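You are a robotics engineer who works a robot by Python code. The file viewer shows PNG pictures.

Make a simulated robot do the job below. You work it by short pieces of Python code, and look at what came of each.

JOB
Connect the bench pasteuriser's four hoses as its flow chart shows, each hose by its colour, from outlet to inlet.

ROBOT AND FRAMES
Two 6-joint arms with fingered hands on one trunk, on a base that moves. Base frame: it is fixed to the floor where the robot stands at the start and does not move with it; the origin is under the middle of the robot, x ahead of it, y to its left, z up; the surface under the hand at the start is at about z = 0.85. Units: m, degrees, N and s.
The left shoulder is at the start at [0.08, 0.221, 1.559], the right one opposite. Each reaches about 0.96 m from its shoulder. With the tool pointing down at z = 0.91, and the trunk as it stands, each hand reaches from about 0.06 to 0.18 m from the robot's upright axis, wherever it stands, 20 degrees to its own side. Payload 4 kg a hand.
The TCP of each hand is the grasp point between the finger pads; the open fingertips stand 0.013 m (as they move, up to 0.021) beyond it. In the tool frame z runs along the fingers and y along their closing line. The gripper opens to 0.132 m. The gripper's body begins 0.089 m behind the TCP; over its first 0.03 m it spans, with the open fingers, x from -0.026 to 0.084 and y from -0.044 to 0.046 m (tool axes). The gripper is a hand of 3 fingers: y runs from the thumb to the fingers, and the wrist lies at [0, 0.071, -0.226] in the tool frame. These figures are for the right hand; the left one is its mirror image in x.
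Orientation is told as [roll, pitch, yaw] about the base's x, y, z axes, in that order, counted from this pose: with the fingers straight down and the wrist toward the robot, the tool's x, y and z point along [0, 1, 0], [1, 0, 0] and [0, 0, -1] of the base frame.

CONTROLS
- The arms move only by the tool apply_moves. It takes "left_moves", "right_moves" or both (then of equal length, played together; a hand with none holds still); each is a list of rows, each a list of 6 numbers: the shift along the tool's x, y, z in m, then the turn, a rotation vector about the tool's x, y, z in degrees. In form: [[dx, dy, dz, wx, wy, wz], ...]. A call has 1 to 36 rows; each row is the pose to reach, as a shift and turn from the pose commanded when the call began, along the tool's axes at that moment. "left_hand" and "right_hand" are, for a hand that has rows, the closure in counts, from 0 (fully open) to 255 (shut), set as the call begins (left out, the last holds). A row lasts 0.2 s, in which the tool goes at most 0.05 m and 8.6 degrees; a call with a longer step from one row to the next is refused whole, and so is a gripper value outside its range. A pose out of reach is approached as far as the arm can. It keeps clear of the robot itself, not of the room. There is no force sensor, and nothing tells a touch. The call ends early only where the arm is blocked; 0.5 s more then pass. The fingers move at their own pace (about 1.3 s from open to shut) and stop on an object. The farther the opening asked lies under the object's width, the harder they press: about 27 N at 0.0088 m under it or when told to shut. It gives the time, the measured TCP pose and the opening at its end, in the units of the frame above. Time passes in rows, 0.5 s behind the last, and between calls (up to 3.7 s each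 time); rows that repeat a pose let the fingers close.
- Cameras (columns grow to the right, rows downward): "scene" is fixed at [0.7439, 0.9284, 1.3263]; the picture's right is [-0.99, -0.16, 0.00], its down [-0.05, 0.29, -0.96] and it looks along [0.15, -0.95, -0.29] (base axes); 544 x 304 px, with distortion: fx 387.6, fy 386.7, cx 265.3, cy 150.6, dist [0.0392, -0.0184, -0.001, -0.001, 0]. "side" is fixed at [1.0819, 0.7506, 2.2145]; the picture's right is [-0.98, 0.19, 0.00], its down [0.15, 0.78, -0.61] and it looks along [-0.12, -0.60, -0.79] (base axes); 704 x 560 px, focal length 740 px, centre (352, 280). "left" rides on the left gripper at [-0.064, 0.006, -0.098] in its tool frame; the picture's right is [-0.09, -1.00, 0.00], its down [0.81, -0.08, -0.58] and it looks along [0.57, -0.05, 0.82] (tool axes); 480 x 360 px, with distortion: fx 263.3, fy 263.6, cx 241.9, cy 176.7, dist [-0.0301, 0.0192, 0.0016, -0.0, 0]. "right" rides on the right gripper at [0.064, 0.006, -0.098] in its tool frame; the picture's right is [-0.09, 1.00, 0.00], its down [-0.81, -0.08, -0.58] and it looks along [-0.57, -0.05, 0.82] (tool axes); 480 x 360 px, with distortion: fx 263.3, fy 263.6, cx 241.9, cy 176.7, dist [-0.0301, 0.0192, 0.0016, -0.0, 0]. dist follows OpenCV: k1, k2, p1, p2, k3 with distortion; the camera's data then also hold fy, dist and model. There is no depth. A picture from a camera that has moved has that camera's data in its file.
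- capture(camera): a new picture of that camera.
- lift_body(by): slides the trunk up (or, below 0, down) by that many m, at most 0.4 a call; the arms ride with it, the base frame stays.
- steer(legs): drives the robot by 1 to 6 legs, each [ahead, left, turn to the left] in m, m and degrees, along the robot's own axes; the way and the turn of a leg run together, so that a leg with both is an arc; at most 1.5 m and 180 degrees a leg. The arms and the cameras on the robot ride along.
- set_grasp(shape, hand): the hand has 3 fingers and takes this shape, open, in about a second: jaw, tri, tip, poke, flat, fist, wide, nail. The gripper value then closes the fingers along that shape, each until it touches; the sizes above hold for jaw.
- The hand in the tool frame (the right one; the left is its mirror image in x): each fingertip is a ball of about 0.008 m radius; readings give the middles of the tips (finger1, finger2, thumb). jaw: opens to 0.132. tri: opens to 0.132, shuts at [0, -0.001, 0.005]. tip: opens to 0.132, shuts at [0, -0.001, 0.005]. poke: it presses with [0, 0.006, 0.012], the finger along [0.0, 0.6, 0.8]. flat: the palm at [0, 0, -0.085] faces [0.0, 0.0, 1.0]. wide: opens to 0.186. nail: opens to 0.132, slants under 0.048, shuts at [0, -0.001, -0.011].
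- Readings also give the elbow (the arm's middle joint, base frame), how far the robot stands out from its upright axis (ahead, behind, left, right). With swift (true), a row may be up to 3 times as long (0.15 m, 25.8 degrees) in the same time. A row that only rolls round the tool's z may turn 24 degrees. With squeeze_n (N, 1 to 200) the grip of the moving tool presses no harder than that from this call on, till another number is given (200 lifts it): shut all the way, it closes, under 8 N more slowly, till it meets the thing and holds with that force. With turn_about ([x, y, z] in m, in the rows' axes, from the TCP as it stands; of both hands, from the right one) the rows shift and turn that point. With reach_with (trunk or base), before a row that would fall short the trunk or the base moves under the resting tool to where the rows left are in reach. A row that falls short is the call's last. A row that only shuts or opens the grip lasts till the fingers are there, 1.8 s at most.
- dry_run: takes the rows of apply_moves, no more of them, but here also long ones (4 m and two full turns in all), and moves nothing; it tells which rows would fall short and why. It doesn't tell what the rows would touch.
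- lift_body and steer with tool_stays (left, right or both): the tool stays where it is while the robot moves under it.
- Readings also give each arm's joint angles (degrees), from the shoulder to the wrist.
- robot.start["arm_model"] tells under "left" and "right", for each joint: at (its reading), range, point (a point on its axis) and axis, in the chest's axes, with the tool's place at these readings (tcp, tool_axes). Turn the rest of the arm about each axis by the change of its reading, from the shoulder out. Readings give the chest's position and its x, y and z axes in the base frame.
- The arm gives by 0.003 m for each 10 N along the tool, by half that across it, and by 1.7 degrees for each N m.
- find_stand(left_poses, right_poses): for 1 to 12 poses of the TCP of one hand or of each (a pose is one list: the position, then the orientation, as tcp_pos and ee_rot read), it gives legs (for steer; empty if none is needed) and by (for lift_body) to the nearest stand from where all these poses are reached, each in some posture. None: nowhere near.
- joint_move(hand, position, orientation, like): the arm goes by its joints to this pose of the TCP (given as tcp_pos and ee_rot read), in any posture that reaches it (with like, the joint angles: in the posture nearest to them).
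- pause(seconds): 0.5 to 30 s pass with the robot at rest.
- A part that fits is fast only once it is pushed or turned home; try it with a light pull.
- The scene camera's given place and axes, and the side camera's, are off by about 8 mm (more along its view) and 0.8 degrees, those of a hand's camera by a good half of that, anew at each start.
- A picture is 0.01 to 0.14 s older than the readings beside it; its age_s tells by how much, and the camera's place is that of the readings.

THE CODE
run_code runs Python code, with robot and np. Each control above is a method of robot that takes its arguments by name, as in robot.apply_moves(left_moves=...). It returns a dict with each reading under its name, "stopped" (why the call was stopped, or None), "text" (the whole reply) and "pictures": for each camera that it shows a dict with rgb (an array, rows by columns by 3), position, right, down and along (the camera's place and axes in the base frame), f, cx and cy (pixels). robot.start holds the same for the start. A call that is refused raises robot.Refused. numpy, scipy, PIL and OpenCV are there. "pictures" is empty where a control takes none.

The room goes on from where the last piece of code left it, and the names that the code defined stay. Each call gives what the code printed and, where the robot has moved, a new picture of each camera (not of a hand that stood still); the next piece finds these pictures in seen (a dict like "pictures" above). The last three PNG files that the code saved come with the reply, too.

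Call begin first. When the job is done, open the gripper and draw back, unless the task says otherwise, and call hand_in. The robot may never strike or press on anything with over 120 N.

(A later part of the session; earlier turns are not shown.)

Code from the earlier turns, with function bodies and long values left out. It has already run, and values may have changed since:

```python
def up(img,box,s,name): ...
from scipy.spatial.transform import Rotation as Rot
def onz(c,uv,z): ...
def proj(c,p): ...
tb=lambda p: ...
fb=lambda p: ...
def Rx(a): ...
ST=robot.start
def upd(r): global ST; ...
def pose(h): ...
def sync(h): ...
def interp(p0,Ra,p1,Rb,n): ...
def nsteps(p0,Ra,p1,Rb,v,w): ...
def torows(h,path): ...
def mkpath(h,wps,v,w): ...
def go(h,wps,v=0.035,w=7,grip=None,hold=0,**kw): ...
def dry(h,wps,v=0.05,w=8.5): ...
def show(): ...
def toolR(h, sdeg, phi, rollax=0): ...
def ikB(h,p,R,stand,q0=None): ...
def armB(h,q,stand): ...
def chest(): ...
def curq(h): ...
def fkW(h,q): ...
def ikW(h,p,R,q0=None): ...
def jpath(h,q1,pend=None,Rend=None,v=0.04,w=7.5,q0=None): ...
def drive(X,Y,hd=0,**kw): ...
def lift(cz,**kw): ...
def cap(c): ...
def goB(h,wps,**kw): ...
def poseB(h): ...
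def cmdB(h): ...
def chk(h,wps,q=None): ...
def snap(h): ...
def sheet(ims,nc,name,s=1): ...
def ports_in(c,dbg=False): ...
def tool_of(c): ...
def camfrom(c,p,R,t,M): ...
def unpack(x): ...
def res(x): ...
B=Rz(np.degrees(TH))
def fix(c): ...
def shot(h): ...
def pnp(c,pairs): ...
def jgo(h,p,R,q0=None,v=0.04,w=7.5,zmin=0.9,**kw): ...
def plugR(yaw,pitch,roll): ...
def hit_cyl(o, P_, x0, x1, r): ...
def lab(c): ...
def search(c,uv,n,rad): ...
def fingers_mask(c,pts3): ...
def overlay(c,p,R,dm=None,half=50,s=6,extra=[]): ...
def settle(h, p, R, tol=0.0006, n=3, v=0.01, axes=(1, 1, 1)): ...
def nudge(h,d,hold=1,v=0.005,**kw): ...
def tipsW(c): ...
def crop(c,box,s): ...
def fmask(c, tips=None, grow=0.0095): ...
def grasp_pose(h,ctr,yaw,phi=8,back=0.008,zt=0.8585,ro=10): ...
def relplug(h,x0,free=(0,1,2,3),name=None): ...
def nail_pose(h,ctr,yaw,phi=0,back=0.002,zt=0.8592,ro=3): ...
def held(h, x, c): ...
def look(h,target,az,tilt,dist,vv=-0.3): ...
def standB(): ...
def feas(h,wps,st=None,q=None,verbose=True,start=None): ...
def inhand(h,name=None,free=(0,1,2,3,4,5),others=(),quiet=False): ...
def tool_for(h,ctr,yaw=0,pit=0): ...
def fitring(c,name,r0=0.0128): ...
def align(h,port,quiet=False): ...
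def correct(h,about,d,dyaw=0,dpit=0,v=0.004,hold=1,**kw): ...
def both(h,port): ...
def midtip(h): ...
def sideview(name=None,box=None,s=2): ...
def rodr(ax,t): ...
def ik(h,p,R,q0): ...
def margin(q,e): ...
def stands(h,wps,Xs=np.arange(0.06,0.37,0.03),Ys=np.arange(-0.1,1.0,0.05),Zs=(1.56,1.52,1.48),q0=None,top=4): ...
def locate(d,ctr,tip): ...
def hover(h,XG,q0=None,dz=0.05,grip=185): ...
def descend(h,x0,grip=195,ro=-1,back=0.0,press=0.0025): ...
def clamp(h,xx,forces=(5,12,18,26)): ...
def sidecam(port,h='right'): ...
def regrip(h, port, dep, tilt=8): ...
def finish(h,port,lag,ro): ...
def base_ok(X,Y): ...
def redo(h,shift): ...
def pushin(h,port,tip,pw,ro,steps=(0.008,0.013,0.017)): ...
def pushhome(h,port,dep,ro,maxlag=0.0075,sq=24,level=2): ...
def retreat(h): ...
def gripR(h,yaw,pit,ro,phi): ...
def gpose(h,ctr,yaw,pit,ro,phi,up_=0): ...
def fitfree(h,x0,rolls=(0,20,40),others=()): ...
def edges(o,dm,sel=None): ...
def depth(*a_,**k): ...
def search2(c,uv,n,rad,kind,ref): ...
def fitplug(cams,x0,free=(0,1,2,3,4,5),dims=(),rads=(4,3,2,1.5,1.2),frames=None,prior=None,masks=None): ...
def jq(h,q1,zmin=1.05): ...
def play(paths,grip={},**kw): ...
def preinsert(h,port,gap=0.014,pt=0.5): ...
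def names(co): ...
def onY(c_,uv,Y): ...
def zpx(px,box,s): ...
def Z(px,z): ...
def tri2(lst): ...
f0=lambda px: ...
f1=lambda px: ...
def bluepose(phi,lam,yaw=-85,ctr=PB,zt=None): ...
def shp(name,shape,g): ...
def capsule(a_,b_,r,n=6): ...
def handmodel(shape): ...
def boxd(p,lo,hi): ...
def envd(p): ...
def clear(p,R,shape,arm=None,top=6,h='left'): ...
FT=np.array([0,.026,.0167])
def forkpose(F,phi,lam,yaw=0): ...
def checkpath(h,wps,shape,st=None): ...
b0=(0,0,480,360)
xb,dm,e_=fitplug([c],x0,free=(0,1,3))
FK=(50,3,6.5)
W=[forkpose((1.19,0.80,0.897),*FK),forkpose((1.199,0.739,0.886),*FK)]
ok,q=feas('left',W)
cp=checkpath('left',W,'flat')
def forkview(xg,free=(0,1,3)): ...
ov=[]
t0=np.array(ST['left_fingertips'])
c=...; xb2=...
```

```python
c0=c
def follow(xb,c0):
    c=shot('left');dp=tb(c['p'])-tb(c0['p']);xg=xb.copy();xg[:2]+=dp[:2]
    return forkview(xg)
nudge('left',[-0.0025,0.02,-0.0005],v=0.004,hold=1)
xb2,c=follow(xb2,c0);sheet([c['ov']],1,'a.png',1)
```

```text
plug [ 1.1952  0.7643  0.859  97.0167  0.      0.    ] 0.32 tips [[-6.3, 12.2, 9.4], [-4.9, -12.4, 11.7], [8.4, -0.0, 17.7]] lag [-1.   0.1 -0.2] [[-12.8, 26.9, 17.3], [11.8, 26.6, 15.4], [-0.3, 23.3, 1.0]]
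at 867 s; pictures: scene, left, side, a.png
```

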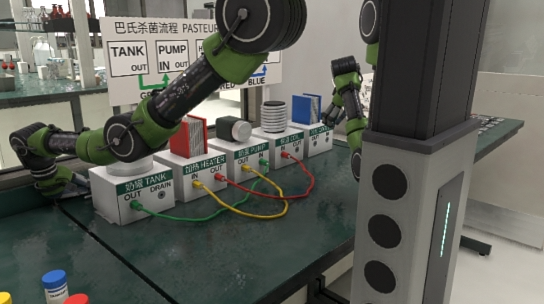

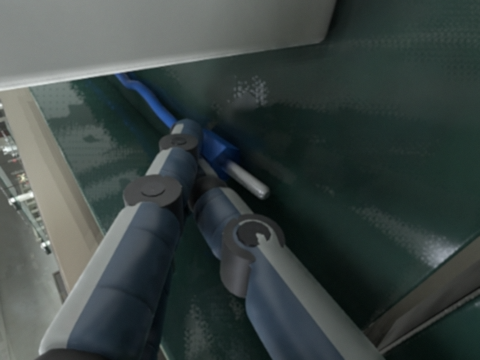

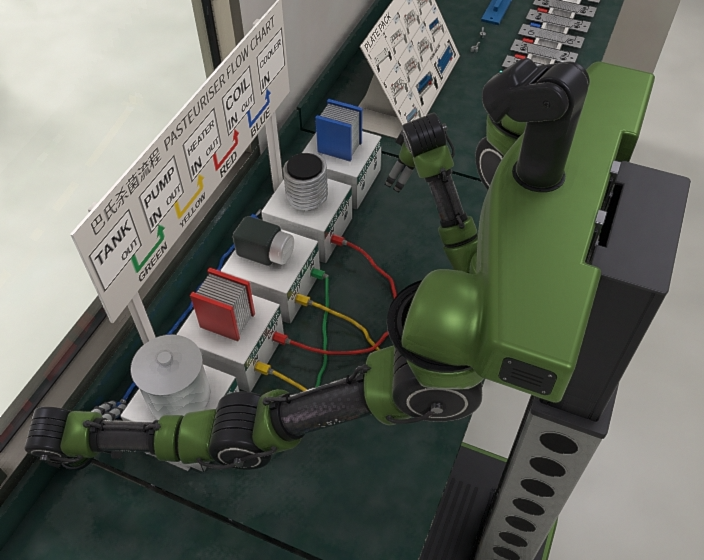

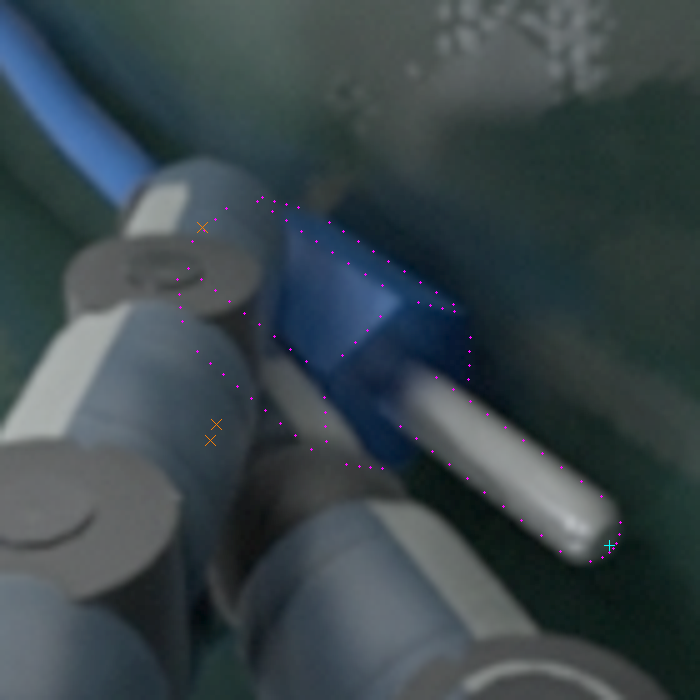

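```python
ov=[]
for dd in ([-0.004,0.03,0],[-0.007,0.03,0]):
    c0=c;nudge('left',dd,v=0.005,hold=1)
    xb2,c=follow(xb2,c0);ov.append(c['ov'])
sheet(ov,2,'a.png',0.9);print(curq('left'))
```

```text
plug [ 1.1905  0.7928  0.859  96.3193  0.      0.    ] 0.28 tips [[-5.9, 11.3, 8.9], [-4.2, -13.2, 11.3], [9.0, -0.8, 17.3]] lag [-1.1  0.8  0.2] [[-12.8, 26.9, 17.3], [11.8, 26.6, 15.4], [-0.3, 23.3, 1.0]]
plug [ 1.1811  0.8227  0.859  91.8043  0.      0.    ] 0.29 tips [[-5.4, 9.4, 10.2], [-1.8, -14.9, 12.6], [10.3, -1.4, 18.6]] lag [ 0.1 -0.5 -1.1] [[-12.8, 26.9, 17.3], [11.8, 26.6, 15.4], [-0.3, 23.3, 1.0]]
[  24.1   49.6    0.    33.9   10.7  -83.5 -109.5]
at 872 s; pictures: scene, left, side, a.png
```

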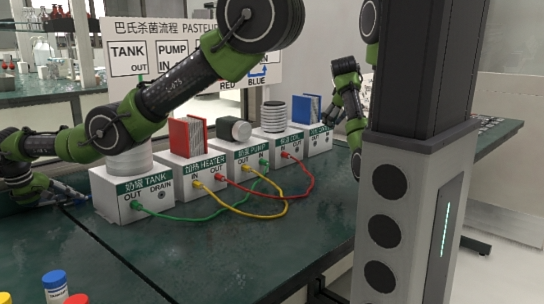

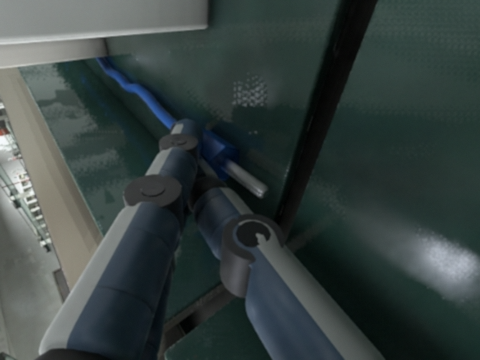

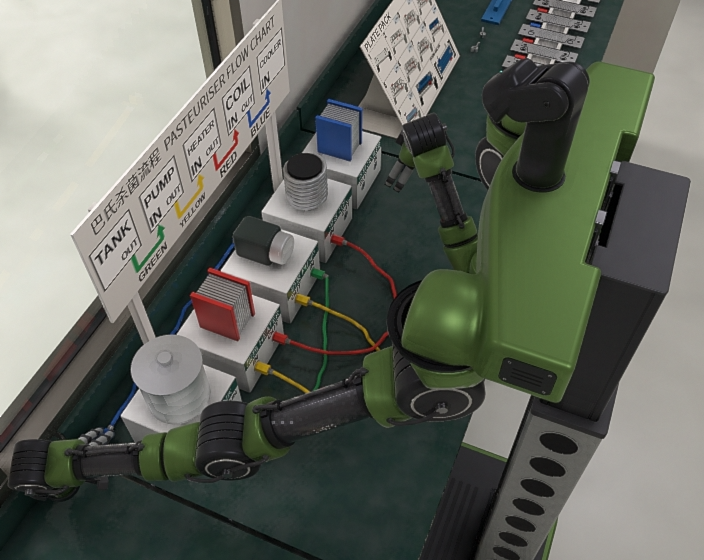

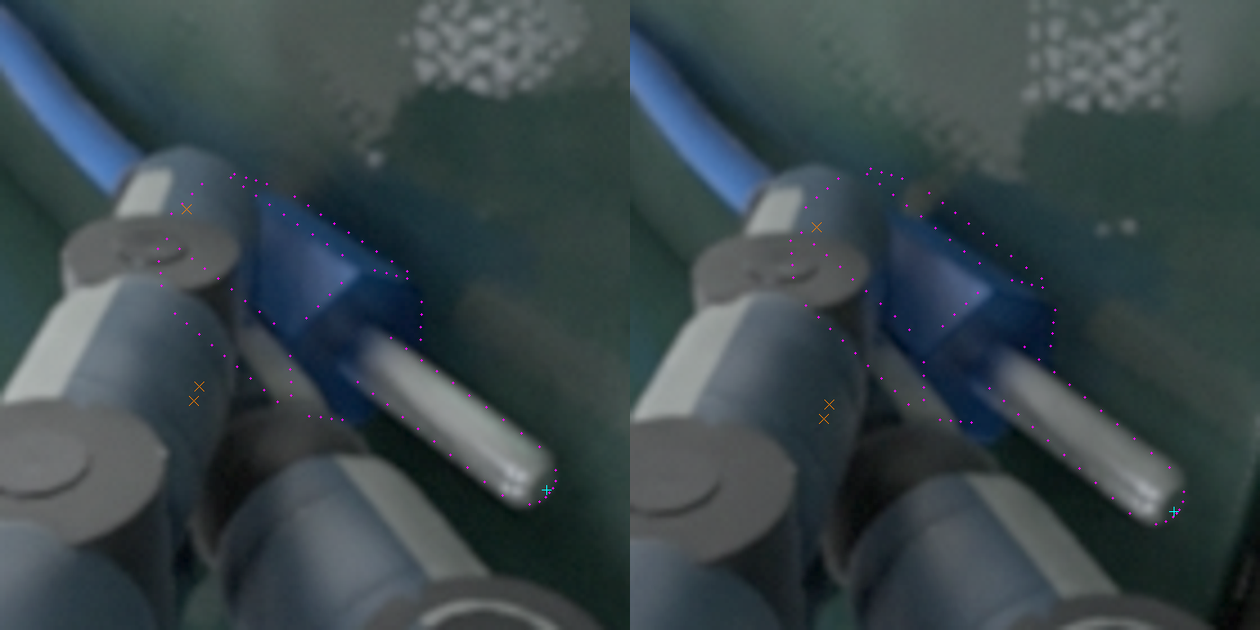

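```python
def Fpos():
    p,R=poseB('left');return p+R@FT
ov=[]
for dd,dyw in (([-0.008,0.025,0],4),([-0.011,0.022,0],4)):
    c0=c;correct('left',Fpos(),dd,dyw,0,v=0.004,hold=1)
    xg=xb2.copy();xg[3]=Rot.from_matrix(poseB('left')[1]@forkpose((0,0,0),50,3,0)[1].T).as_rotvec(degrees=True)[2]+90
    xb2,c=follow(xg,c0);ov.append(c['ov'])
sheet(ov,2,'a.png',0.9);print(curq('left'))
```

```text
plug [ 1.174   0.8455  0.859  99.4565  0.      0.    ] 0.25 tips [[-4.0, 9.5, 9.9], [-1.9, -15.0, 12.3], [11.1, -2.3, 18.3]] lag [-1.1  0.7 -0.7] [[-12.8, 26.9, 17.3], [11.8, 26.6, 15.4], [-0.3, 23.3, 1.0]]
plug [  1.1616   0.8656   0.859  100.7729   0.       0.    ] 0.23 tips [[-2.0, 7.0, 11.2], [2.8, -16.9, 10.3], [13.3, -3.3, 18.5]] lag [-1.   0.7 -2.9] [[-11.9, 25.4, 17.2], [12.2, 21.7, 16.2], [-0.2, 21.3, 1.7]]
[  29.1   44.4    0.    43.8   10.9  -87.9 -105.5]
at 879 s; pictures: scene, left, side, a.png
```

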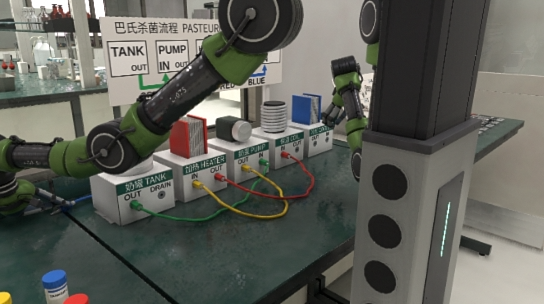

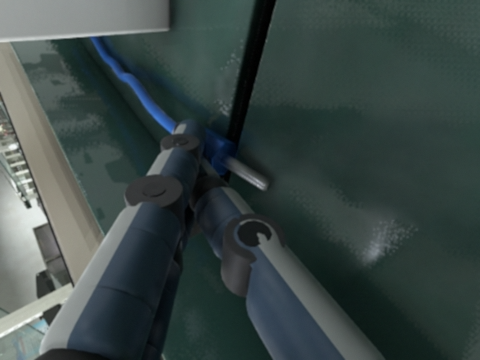

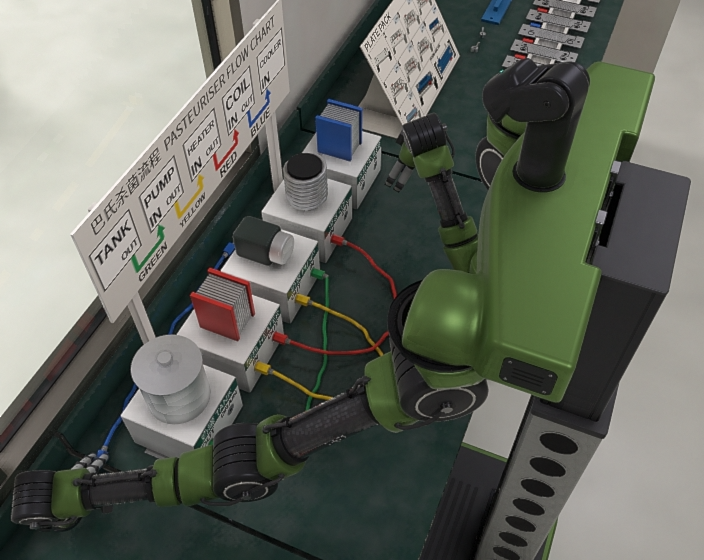

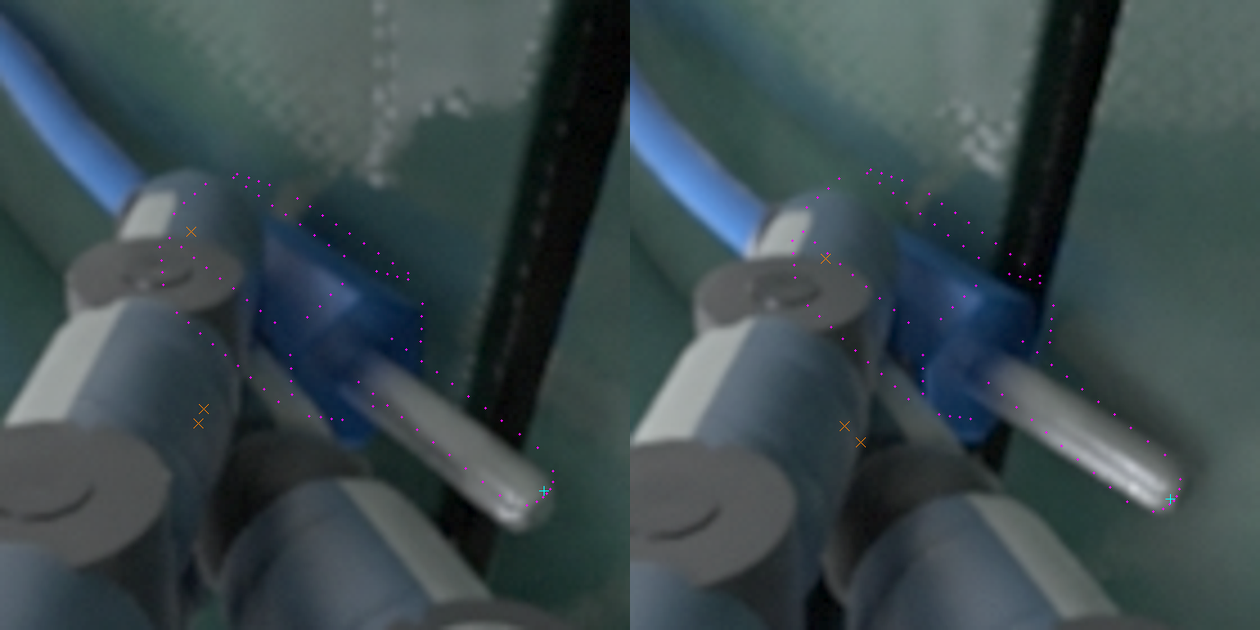

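```python
ov=[]
for dd in ([-0.004,0.010,0],):
    c0=c;nudge('left',dd,v=0.003,hold=1)
    xb2,c=follow(xb2,c0);ov.append(c['ov'])
sheet(ov,1,'a.png',1)
```

```text
plug [  1.1582   0.8734   0.859  100.912    0.       0.    ] 0.26 tips [[2.3, 8.2, 10.4], [12.6, -15.7, 5.0], [14.9, -2.5, 18.9]] lag [-0.4  1.5 -3.2] [[-12.1, 22.8, 15.8], [12.0, 12.1, 13.4], [-0.2, 21.3, 1.7]]
at 881 s; pictures: scene, left, side, a.png
```

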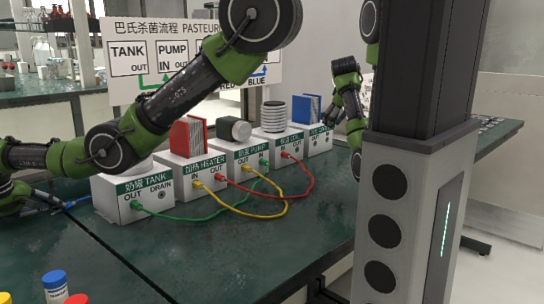

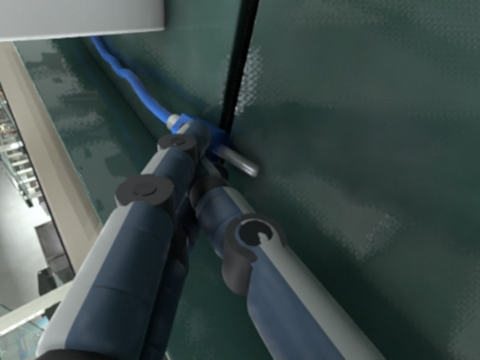

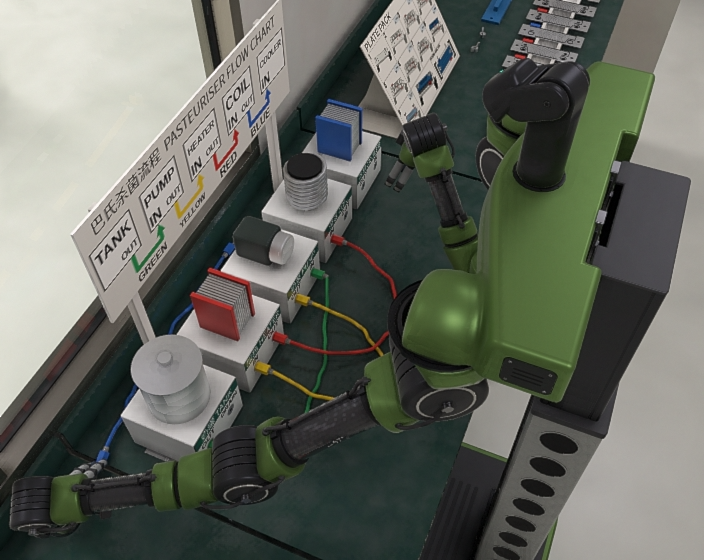

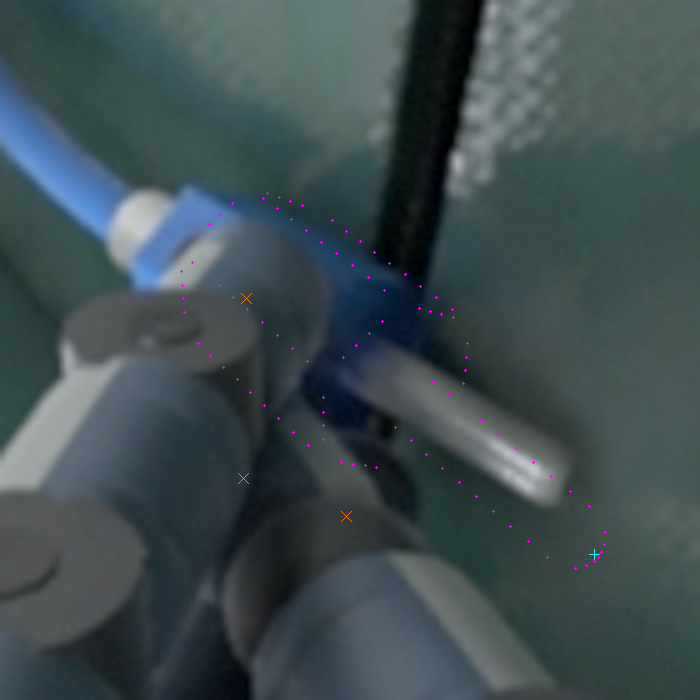

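```python
nudge('left',[0.001,-0.004,0.008],v=0.004,hold=0)
nudge('left',[0,0.0,0.022],v=0.008,hold=1)
c=shot('left');print(ST['left_fingertips'])
up(c['rgb'],(150,60,350,210),6,'a.png')
```

```text
[[-0.0121, 0.0228, 0.0158], [0.0115, 0.0097, 0.0145], [-0.0001, 0.0242, 0.0]]
at 885 s; pictures: scene, left, side, a.png
```

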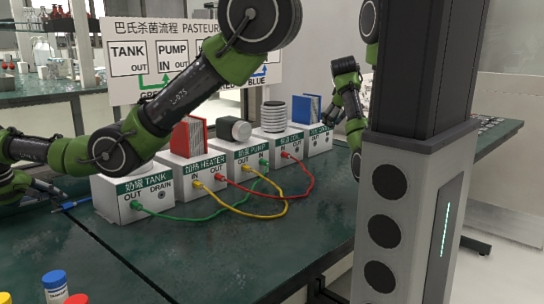

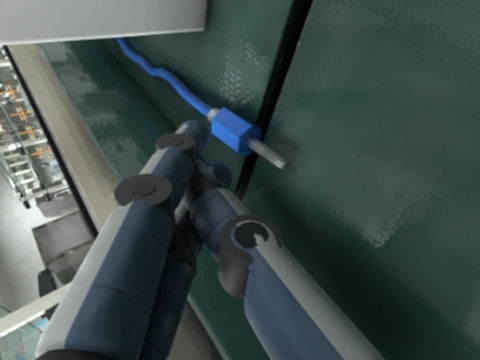

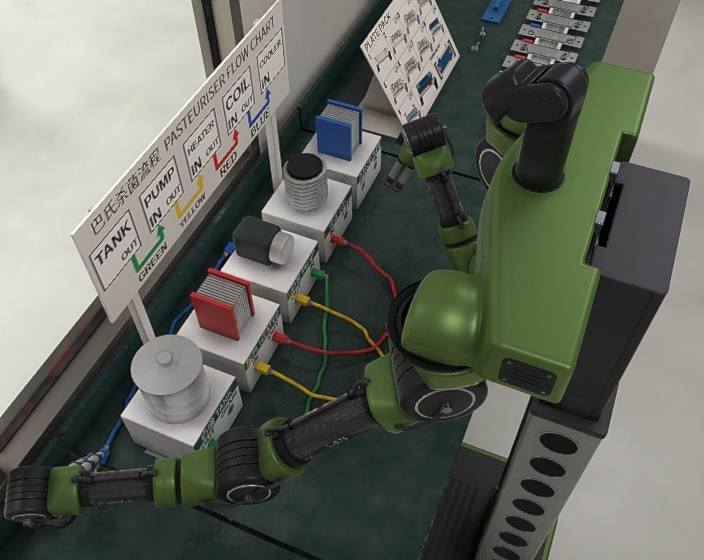

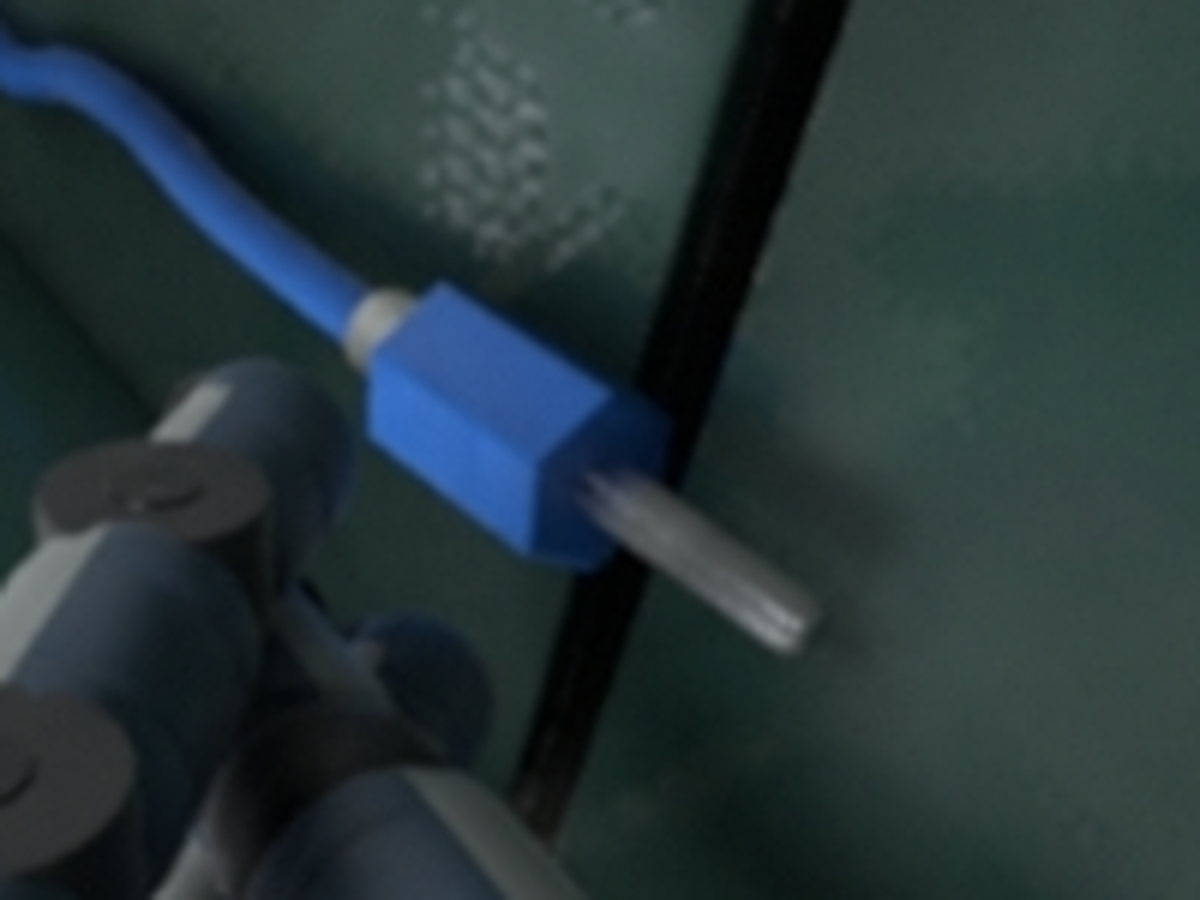

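```python
b1=(150,60,350,210)
x0=locate(c,zpx((520,430),b1,6),zpx((803,638),b1,6));xb,dm,e_=fitplug([c],x0,free=(0,1,3));print(x0,xb,e_)
print('seam',[tb(onz(c,zpx(px,b1,6),.85)).round(4) for px in ((757,0),(850,10),(520,780),(575,790))])
sheet([overlay(c,fb(xb[:3]),B@plugR(*xb[3:]),half=50,s=8)],1,'a.png',1)
for X,yw,ph in [(1.14,-90,0),(1.14,-85,0),(1.14,-80,0),(1.135,-85,0),(1.135,-85,4),(1.145,-80,0)]:
    p,R=nail_pose('left',(X,xb[1]),yw,phi=ph,back=0,ro=-1)
    q,e=ikB('left',p,R,standB(),np.array([15,45,0,50,0,-60,-165.]));print(X,yw,ph,q.round(0),round(e,1),clear(p,R,'nail',armB('left',q,standB()),5))
```

```text
[ 1.166   0.8634  0.859  99.7994  0.      0.    ] [  1.1663   0.8625   0.859  101.1743   0.       0.    ] 0.32862448560629504
seam [array([1.1178, 0.8695, 0.85  ]), array([1.114 , 0.8789, 0.85  ]), array([1.2238, 0.8699, 0.85  ]), array([1.2157, 0.8789, 0.85  ])]
1.14 -90 0 [  17.   24.    0.   80.   12.  -66. -172.] 100.8 [('thumb-rim', 16), ('wrist-cyl', 17), ('fore-cyl', 21), ('thumb-sill', 25), ('palm-tank', 26)]
1.14 -85 0 [  16.   24.    0.   81.    8.  -65. -172.] 77.9 [('wrist-cyl', 11), ('fore-cyl', 14), ('thumb-rim', 16), ('palm-tank', 24), ('thumb-sill', 25)]
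1.14 -80 0 [  15.   23.    0.   82.    4.  -64. -172.] 54.6 [('wrist-cyl', 5), ('fore-cyl', 8), ('thumb-rim', 16), ('fing-tank', 22), ('palm-tank', 22)]
1.135 -85 0 [  16.   23.    0.   82.    8.  -65. -172.] 78.3 [('wrist-cyl', 10), ('fore-cyl', 16), ('thumb-rim', 21), ('palm-tank', 24), ('fing-tank', 27)]
1.135 -85 4 [  18.   23.    0.   82.   13.  -66. -172.] 80.3 [('thumb-rim', 21), ('wrist-cyl', 25), ('fing-tank', 29), ('fore-cyl', 29), ('thumb-sill', 30)]
1.145 -80 0 [  15.   24.    0.   81.    4.  -64. -172.] 54.1 [('wrist-cyl', 6), ('fore-cyl', 7), ('thumb-rim', 11), ('thumb-sill', 20), ('fing-tank', 22)]
at 885 s; pictures: a.png
```

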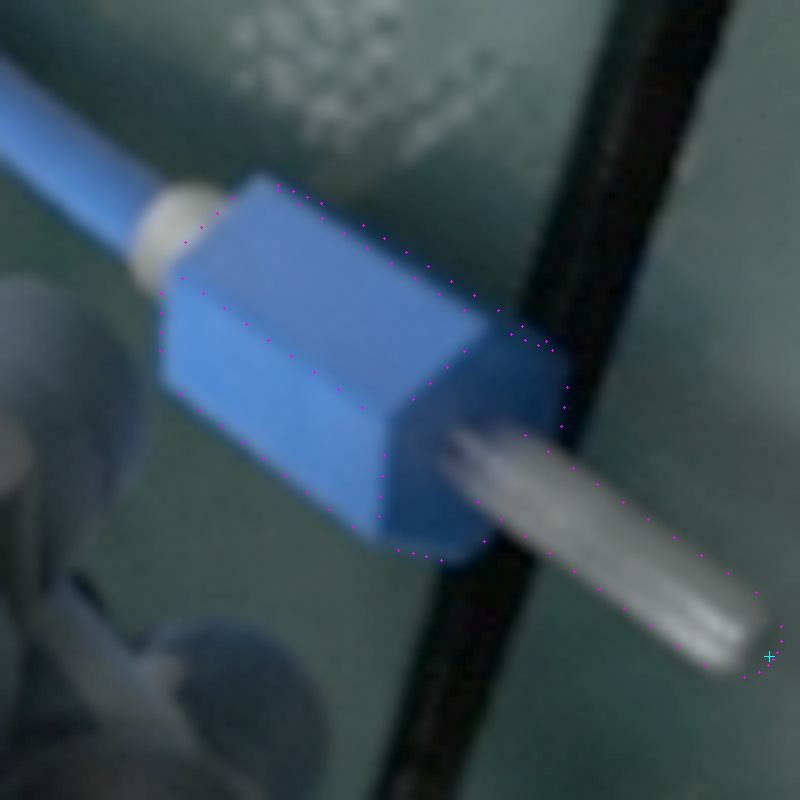

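```python
W=[forkpose((1.15,0.88,0.95),35,6,11),forkpose((1.10,0.92,0.98),25,8,11)]
ok,q=feas('left',W);cp=checkpath('left',W,'flat');print(cp);assert ok and cp[0][1]>20
goB('left',W,v=0.015,w=4)
upd(robot.set_grasp(shape='jaw',hand='left'));upd(robot.set_grasp(shape='flat',hand='left'));sync('left');print(ST['left_fingertips'])
s=np.array([np.cos(np.radians(xb[3])),np.sin(np.radians(xb[3])),0])
FK=(28,0,11)
Fh=xb[:3]-s*0.023
W=[forkpose(Fh*[1,1,0]+[-0.005,0.02,0.915],*FK),forkpose(Fh*[1,1,0]+[0,0,0.885],*FK)]
ok,q=feas('left',W);cp=checkpath('left',W+[forkpose(Fh*[1,1,0]+[0,0,0.865],*FK)],'flat');print(cp);assert ok and cp[0][1]>12
goB('left',W,v=0.01,w=4,hold=1)
xb2,c=forkview(xb);sheet([c['ov']],1,'a.png',1)
```

```text
left [0.49 0.49 0.35 1.35] [1.1442 0.9103 0.9488] [  26.   40.    0.   70.   -3. -103. -106.] 0.0 True
left [0.49 0.49 0.35 1.35] [1.0936 0.9499 0.9841] [  28.   35.    0.   87.  -13. -109. -112.] 0.0 True
[('fing-rim', 51), ('fing-tank', 58), ('fing-sill', 60), ('thumb-rim', 66), ('wrist-mull', 68)]
[[-0.0123, 0.0267, 0.0163], [0.0119, 0.0263, 0.0159], [0.0, 0.0248, 0.0006]]
left [0.49 0.49 0.35 1.35] [1.1598 0.8902 0.9175] [  21.   44.    0.   60.  -12. -101. -103.] 0.0 True
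left [0.49 0.49 0.35 1.35] [1.1648 0.8702 0.8875] [  19.   43.    0.   57.  -12.  -98. -100.] 0.0 True
[('fing-tank', 34), ('fore-cyl', 35), ('wrist-mull', 36), ('fing-rim', 40), ('fing-sill', 49)]
plug [  1.166    0.8618   0.859  101.3332   0.       0.    ] 0.36 tips [[-21.2, 12.7, 24.6], [-21.4, -11.3, 24.4], [-12.2, 0.5, 37.7]] lag [ 1.  -1.4  2.1] [[-12.3, 26.7, 16.3], [11.7, 26.7, 16.5], [-0.2, 24.8, 0.5]]
at 894 s; pictures: scene, left, side, a.png
```

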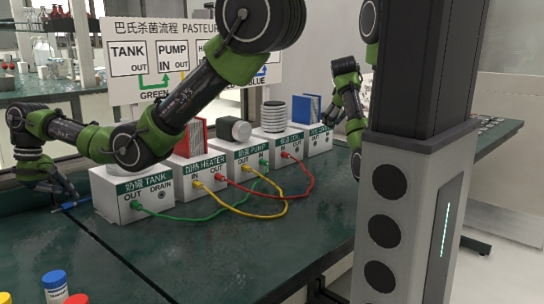

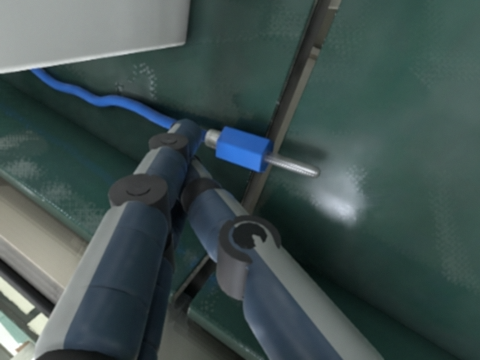

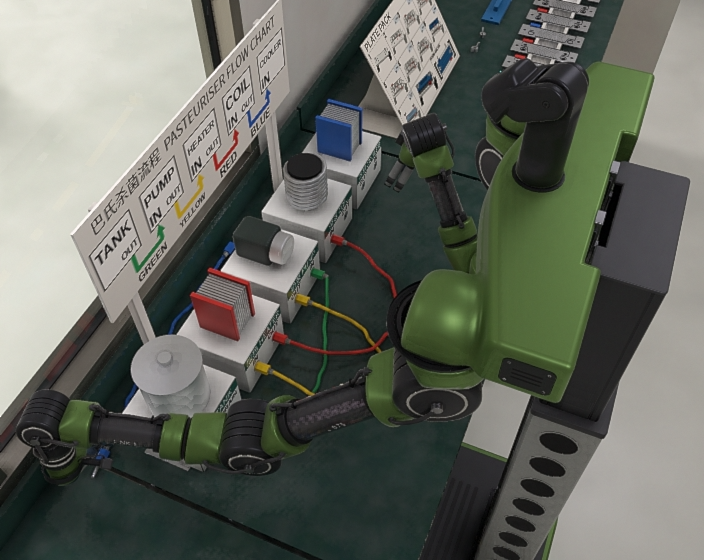

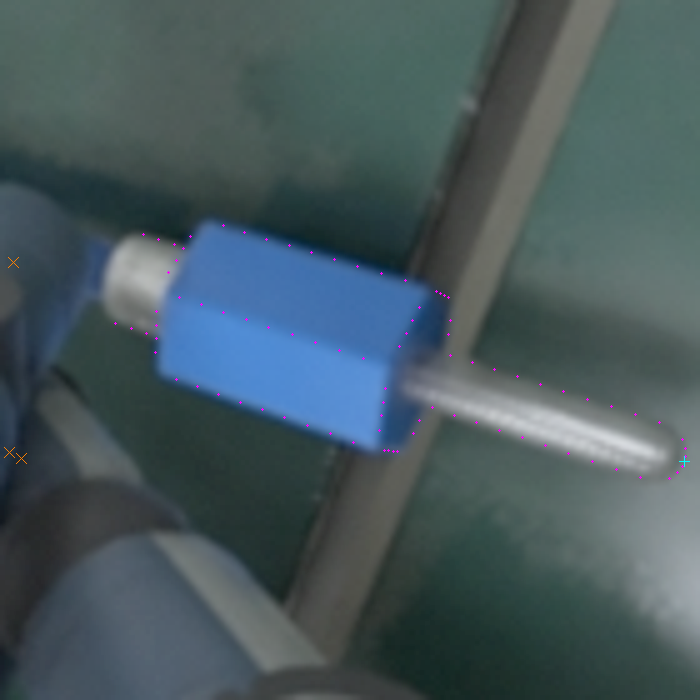

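```python
nudge('left',np.array([0.0007,0,-0.0195])-s*0.0012,v=0.005,hold=1)
xb2,c=forkview(xb2);ov=[c['ov']]
for k in range(2):
    c0=c;nudge('left',s*0.006,v=0.002,hold=1)
    xb2,c=follow(xb2,c0);ov.append(c['ov'])
sheet(ov,3,'a.png',0.75)
```

```text
plug [  1.1658   0.8617   0.859  101.4559   0.       0.    ] 0.33 tips [[-23.5, 12.6, 6.1], [-23.8, -11.4, 5.9], [-14.3, 0.4, 21.5]] lag [ 1.6 -0.1  1.1] [[-12.3, 26.7, 16.3], [11.7, 26.7, 16.5], [-0.2, 25.7, -1.7]]
plug [  1.1646   0.867    0.859  100.9489   0.       0.    ] 0.28 tips [[-22.8, 12.3, 6.0], [-22.9, -11.7, 5.8], [-13.5, 0.1, 21.4]] lag [ 1.6 -0.4  1.2] [[-12.3, 26.7, 16.3], [11.7, 26.7, 16.5], [-0.2, 25.7, -1.7]]
plug [  1.1647   0.8703   0.859  101.4969   0.       0.    ] 0.3 tips [[-20.6, 12.0, 5.7], [-20.8, -12.0, 5.5], [-11.4, -0.2, 21.1]] lag [0.3 0.  1.4] [[-12.3, 26.7, 16.3], [11.7, 26.7, 16.5], [-0.2, 25.7, -1.7]]
at 901 s; pictures: scene, left, side, a.png
```

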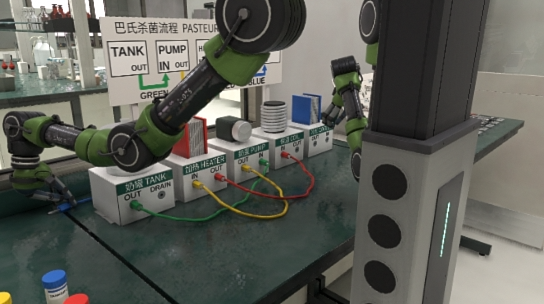

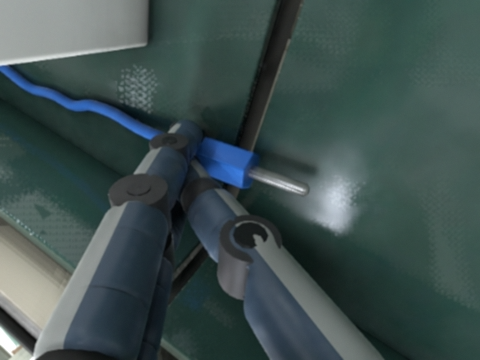

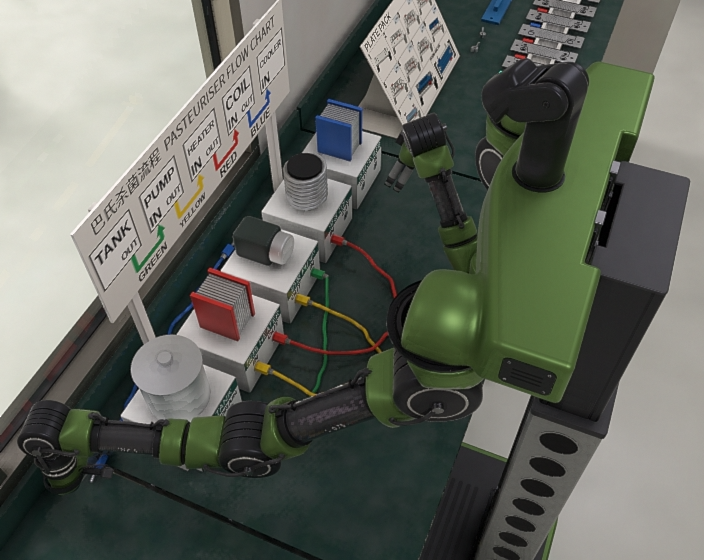

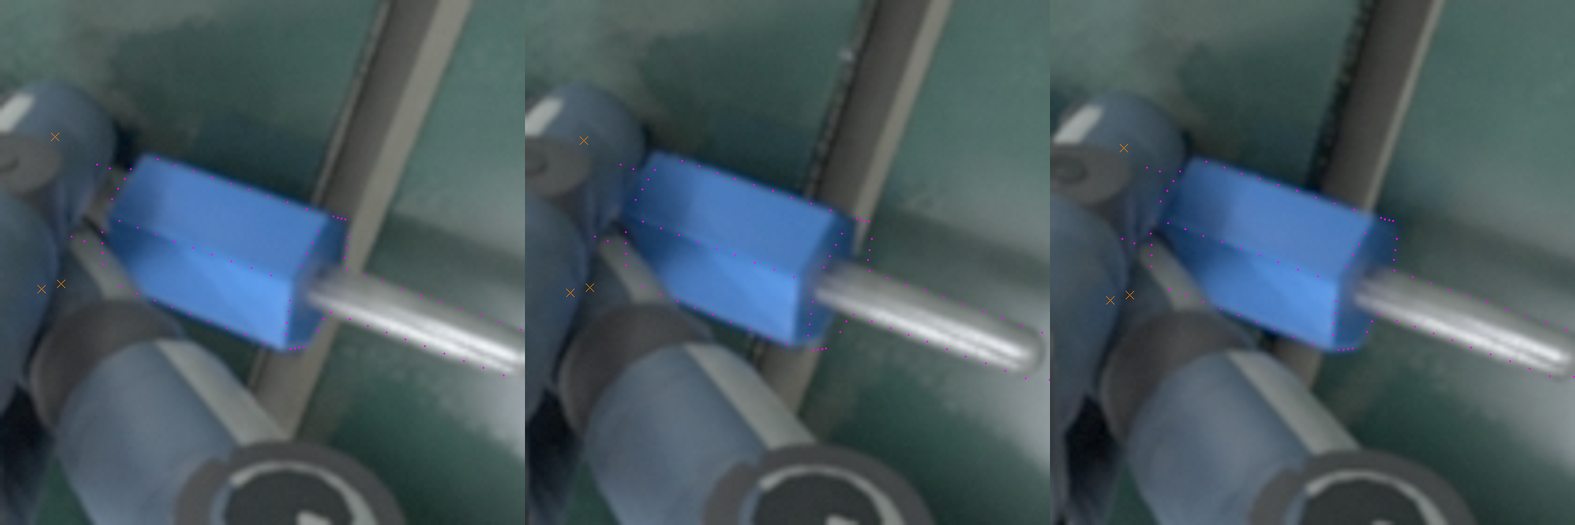

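```python
ov=[];hd_=101.5
for k in range(3):
    hd_+=6;sd=np.array([np.cos(np.radians(hd_+8)),np.sin(np.radians(hd_+8)),0])
    c0=c;correct('left',Fpos(),sd*0.025+[0,0,-0.0005*(k==0)],6,0,v=0.005,hold=1)
    xg=xb2.copy();xg[3]=hd_;xg[:2]=(Fpos()+0.0205*np.array([np.cos(np.radians(hd_)),np.sin(np.radians(hd_)),0]))[:2]
    xb2,c=forkview(xg);ov.append(c['ov'])
sheet(ov,3,'a.png',0.75);print(curq('left'))
```

```text
plug [  1.1517   0.893    0.859  105.372    0.       0.    ] 0.43 tips [[-20.6, 11.7, 4.4], [-20.0, -12.3, 4.1], [-10.9, -0.2, 19.8]] lag [ 1.  -0.9  2.4] [[-12.3, 26.7, 16.3], [11.7, 26.7, 16.5], [-0.2, 25.7, -1.7]]
plug [  1.1384   0.9129   0.859  111.8375   0.       0.    ] 0.42 tips [[-20.2, 12.7, 6.2], [-19.7, -11.3, 5.9], [-10.5, 0.7, 21.5]] lag [ 0.2 -0.3  0.6] [[-12.3, 26.7, 16.3], [11.7, 26.7, 16.5], [-0.2, 25.7, -1.7]]
plug [  1.1193   0.9304   0.859  115.8069   0.       0.    ] 0.31 tips [[-20.9, 11.5, 5.1], [-19.7, -12.5, 4.9], [-10.9, -0.1, 20.5]] lag [1.6 1.3 1.7] [[-12.3, 26.7, 16.3], [11.7, 26.7, 16.5], [-0.2, 25.7, -1.7]]
[  27.2   35.4    0.    66.3  -12.  -101.9  -91.2]
at 908 s; pictures: scene, left, side, a.png
```

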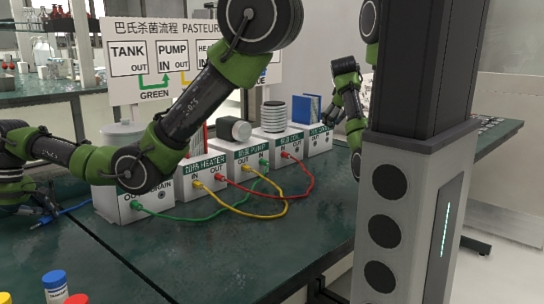

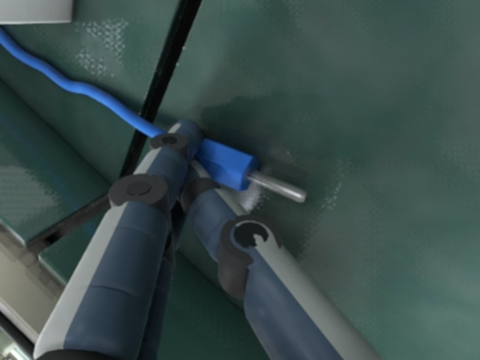

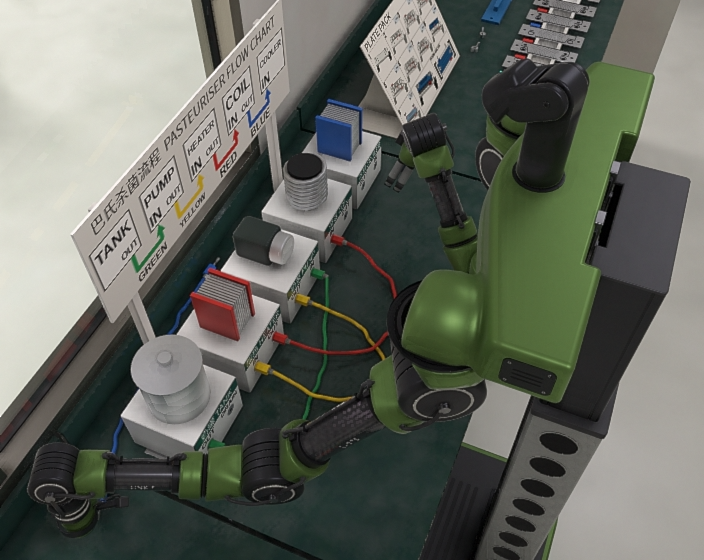

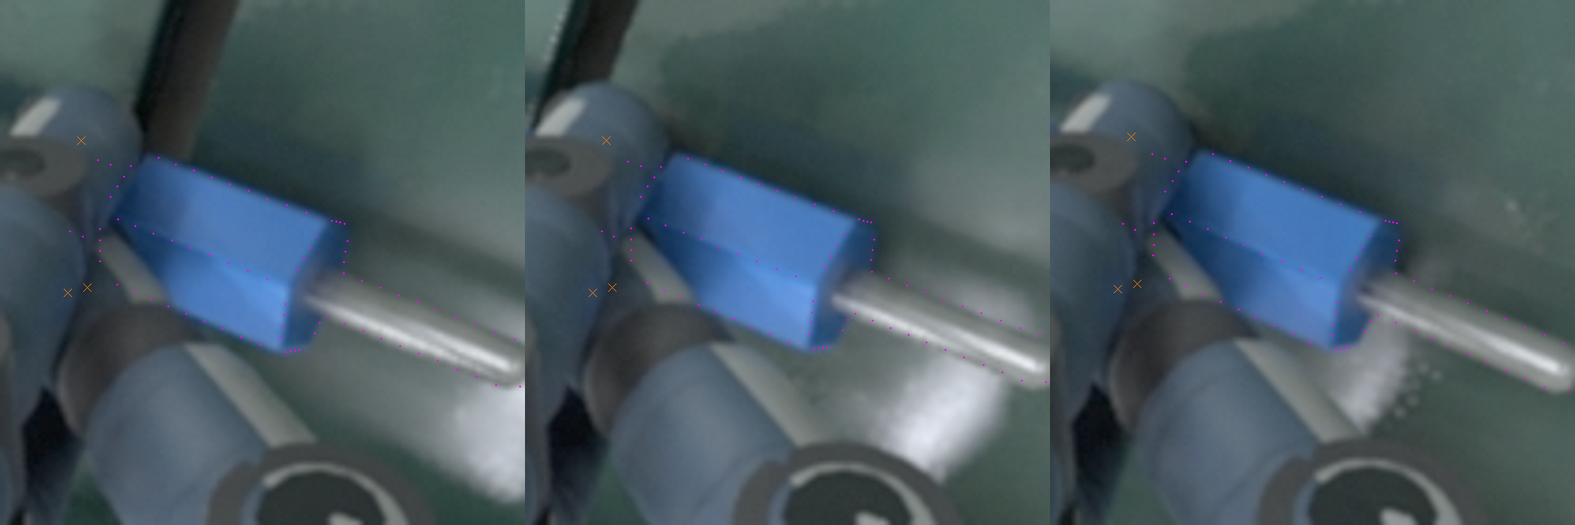

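```python
ov=[]
for k in range(2):
    hd_+=8;sd=np.array([np.cos(np.radians(hd_+8)),np.sin(np.radians(hd_+8)),0])
    c0=c;correct('left',Fpos(),sd*0.022,8,0,v=0.005,hold=1)
    xg=xb2.copy();xg[3]=hd_-4;xg[:2]=(Fpos()+0.0205*np.array([np.cos(np.radians(hd_-4)),np.sin(np.radians(hd_-4)),0]))[:2]
    xb2,c=forkview(xg);ov.append(c['ov'])
nudge('left',-sd*0.004+[0,0,0.004],v=0.004,hold=0);nudge('left',[0,0,0.03],v=0.008,hold=1)
xb2,c=forkview(xb2);ov.append(c['ov'])
sheet(ov,3,'a.png',0.75);print(curq('left'))
d=sideview('b.png',(40,220,280,540),4)
```

```text
plug [  1.1008   0.9465   0.859  121.1668   0.       0.    ] 0.27 tips [[-22.2, 11.2, 5.0], [-19.9, -12.7, 4.8], [-11.7, 0.0, 20.4]] lag [2.1 0.1 1.8] [[-12.3, 26.7, 16.3], [11.7, 26.7, 16.5], [-0.2, 25.7, -1.7]]
plug [  1.0826   0.9608   0.859  134.7972   0.       0.    ] 0.34 tips [[-21.4, 14.8, 5.5], [-21.5, -9.2, 5.2], [-12.0, 2.6, 20.8]] lag [ 1.2 -1.5  1.3] [[-12.3, 26.7, 16.3], [11.7, 26.7, 16.5], [-0.2, 25.7, -1.7]]
plug [  1.0834   0.9625   0.859  134.5686   0.       0.    ] 0.21 tips [[-26.6, 15.9, 39.1], [-26.7, -8.1, 38.8], [-17.2, 3.8, 54.4]] lag [ 0.8 -1.   1.7] [[-12.3, 26.7, 16.3], [11.7, 26.7, 16.5], [-0.2, 25.7, -1.7]]
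[  30.7   30.9    0.    79.7  -12.4 -113.1  -81. ]
at 914 s; pictures: scene, left, side, a.png, b.png
```

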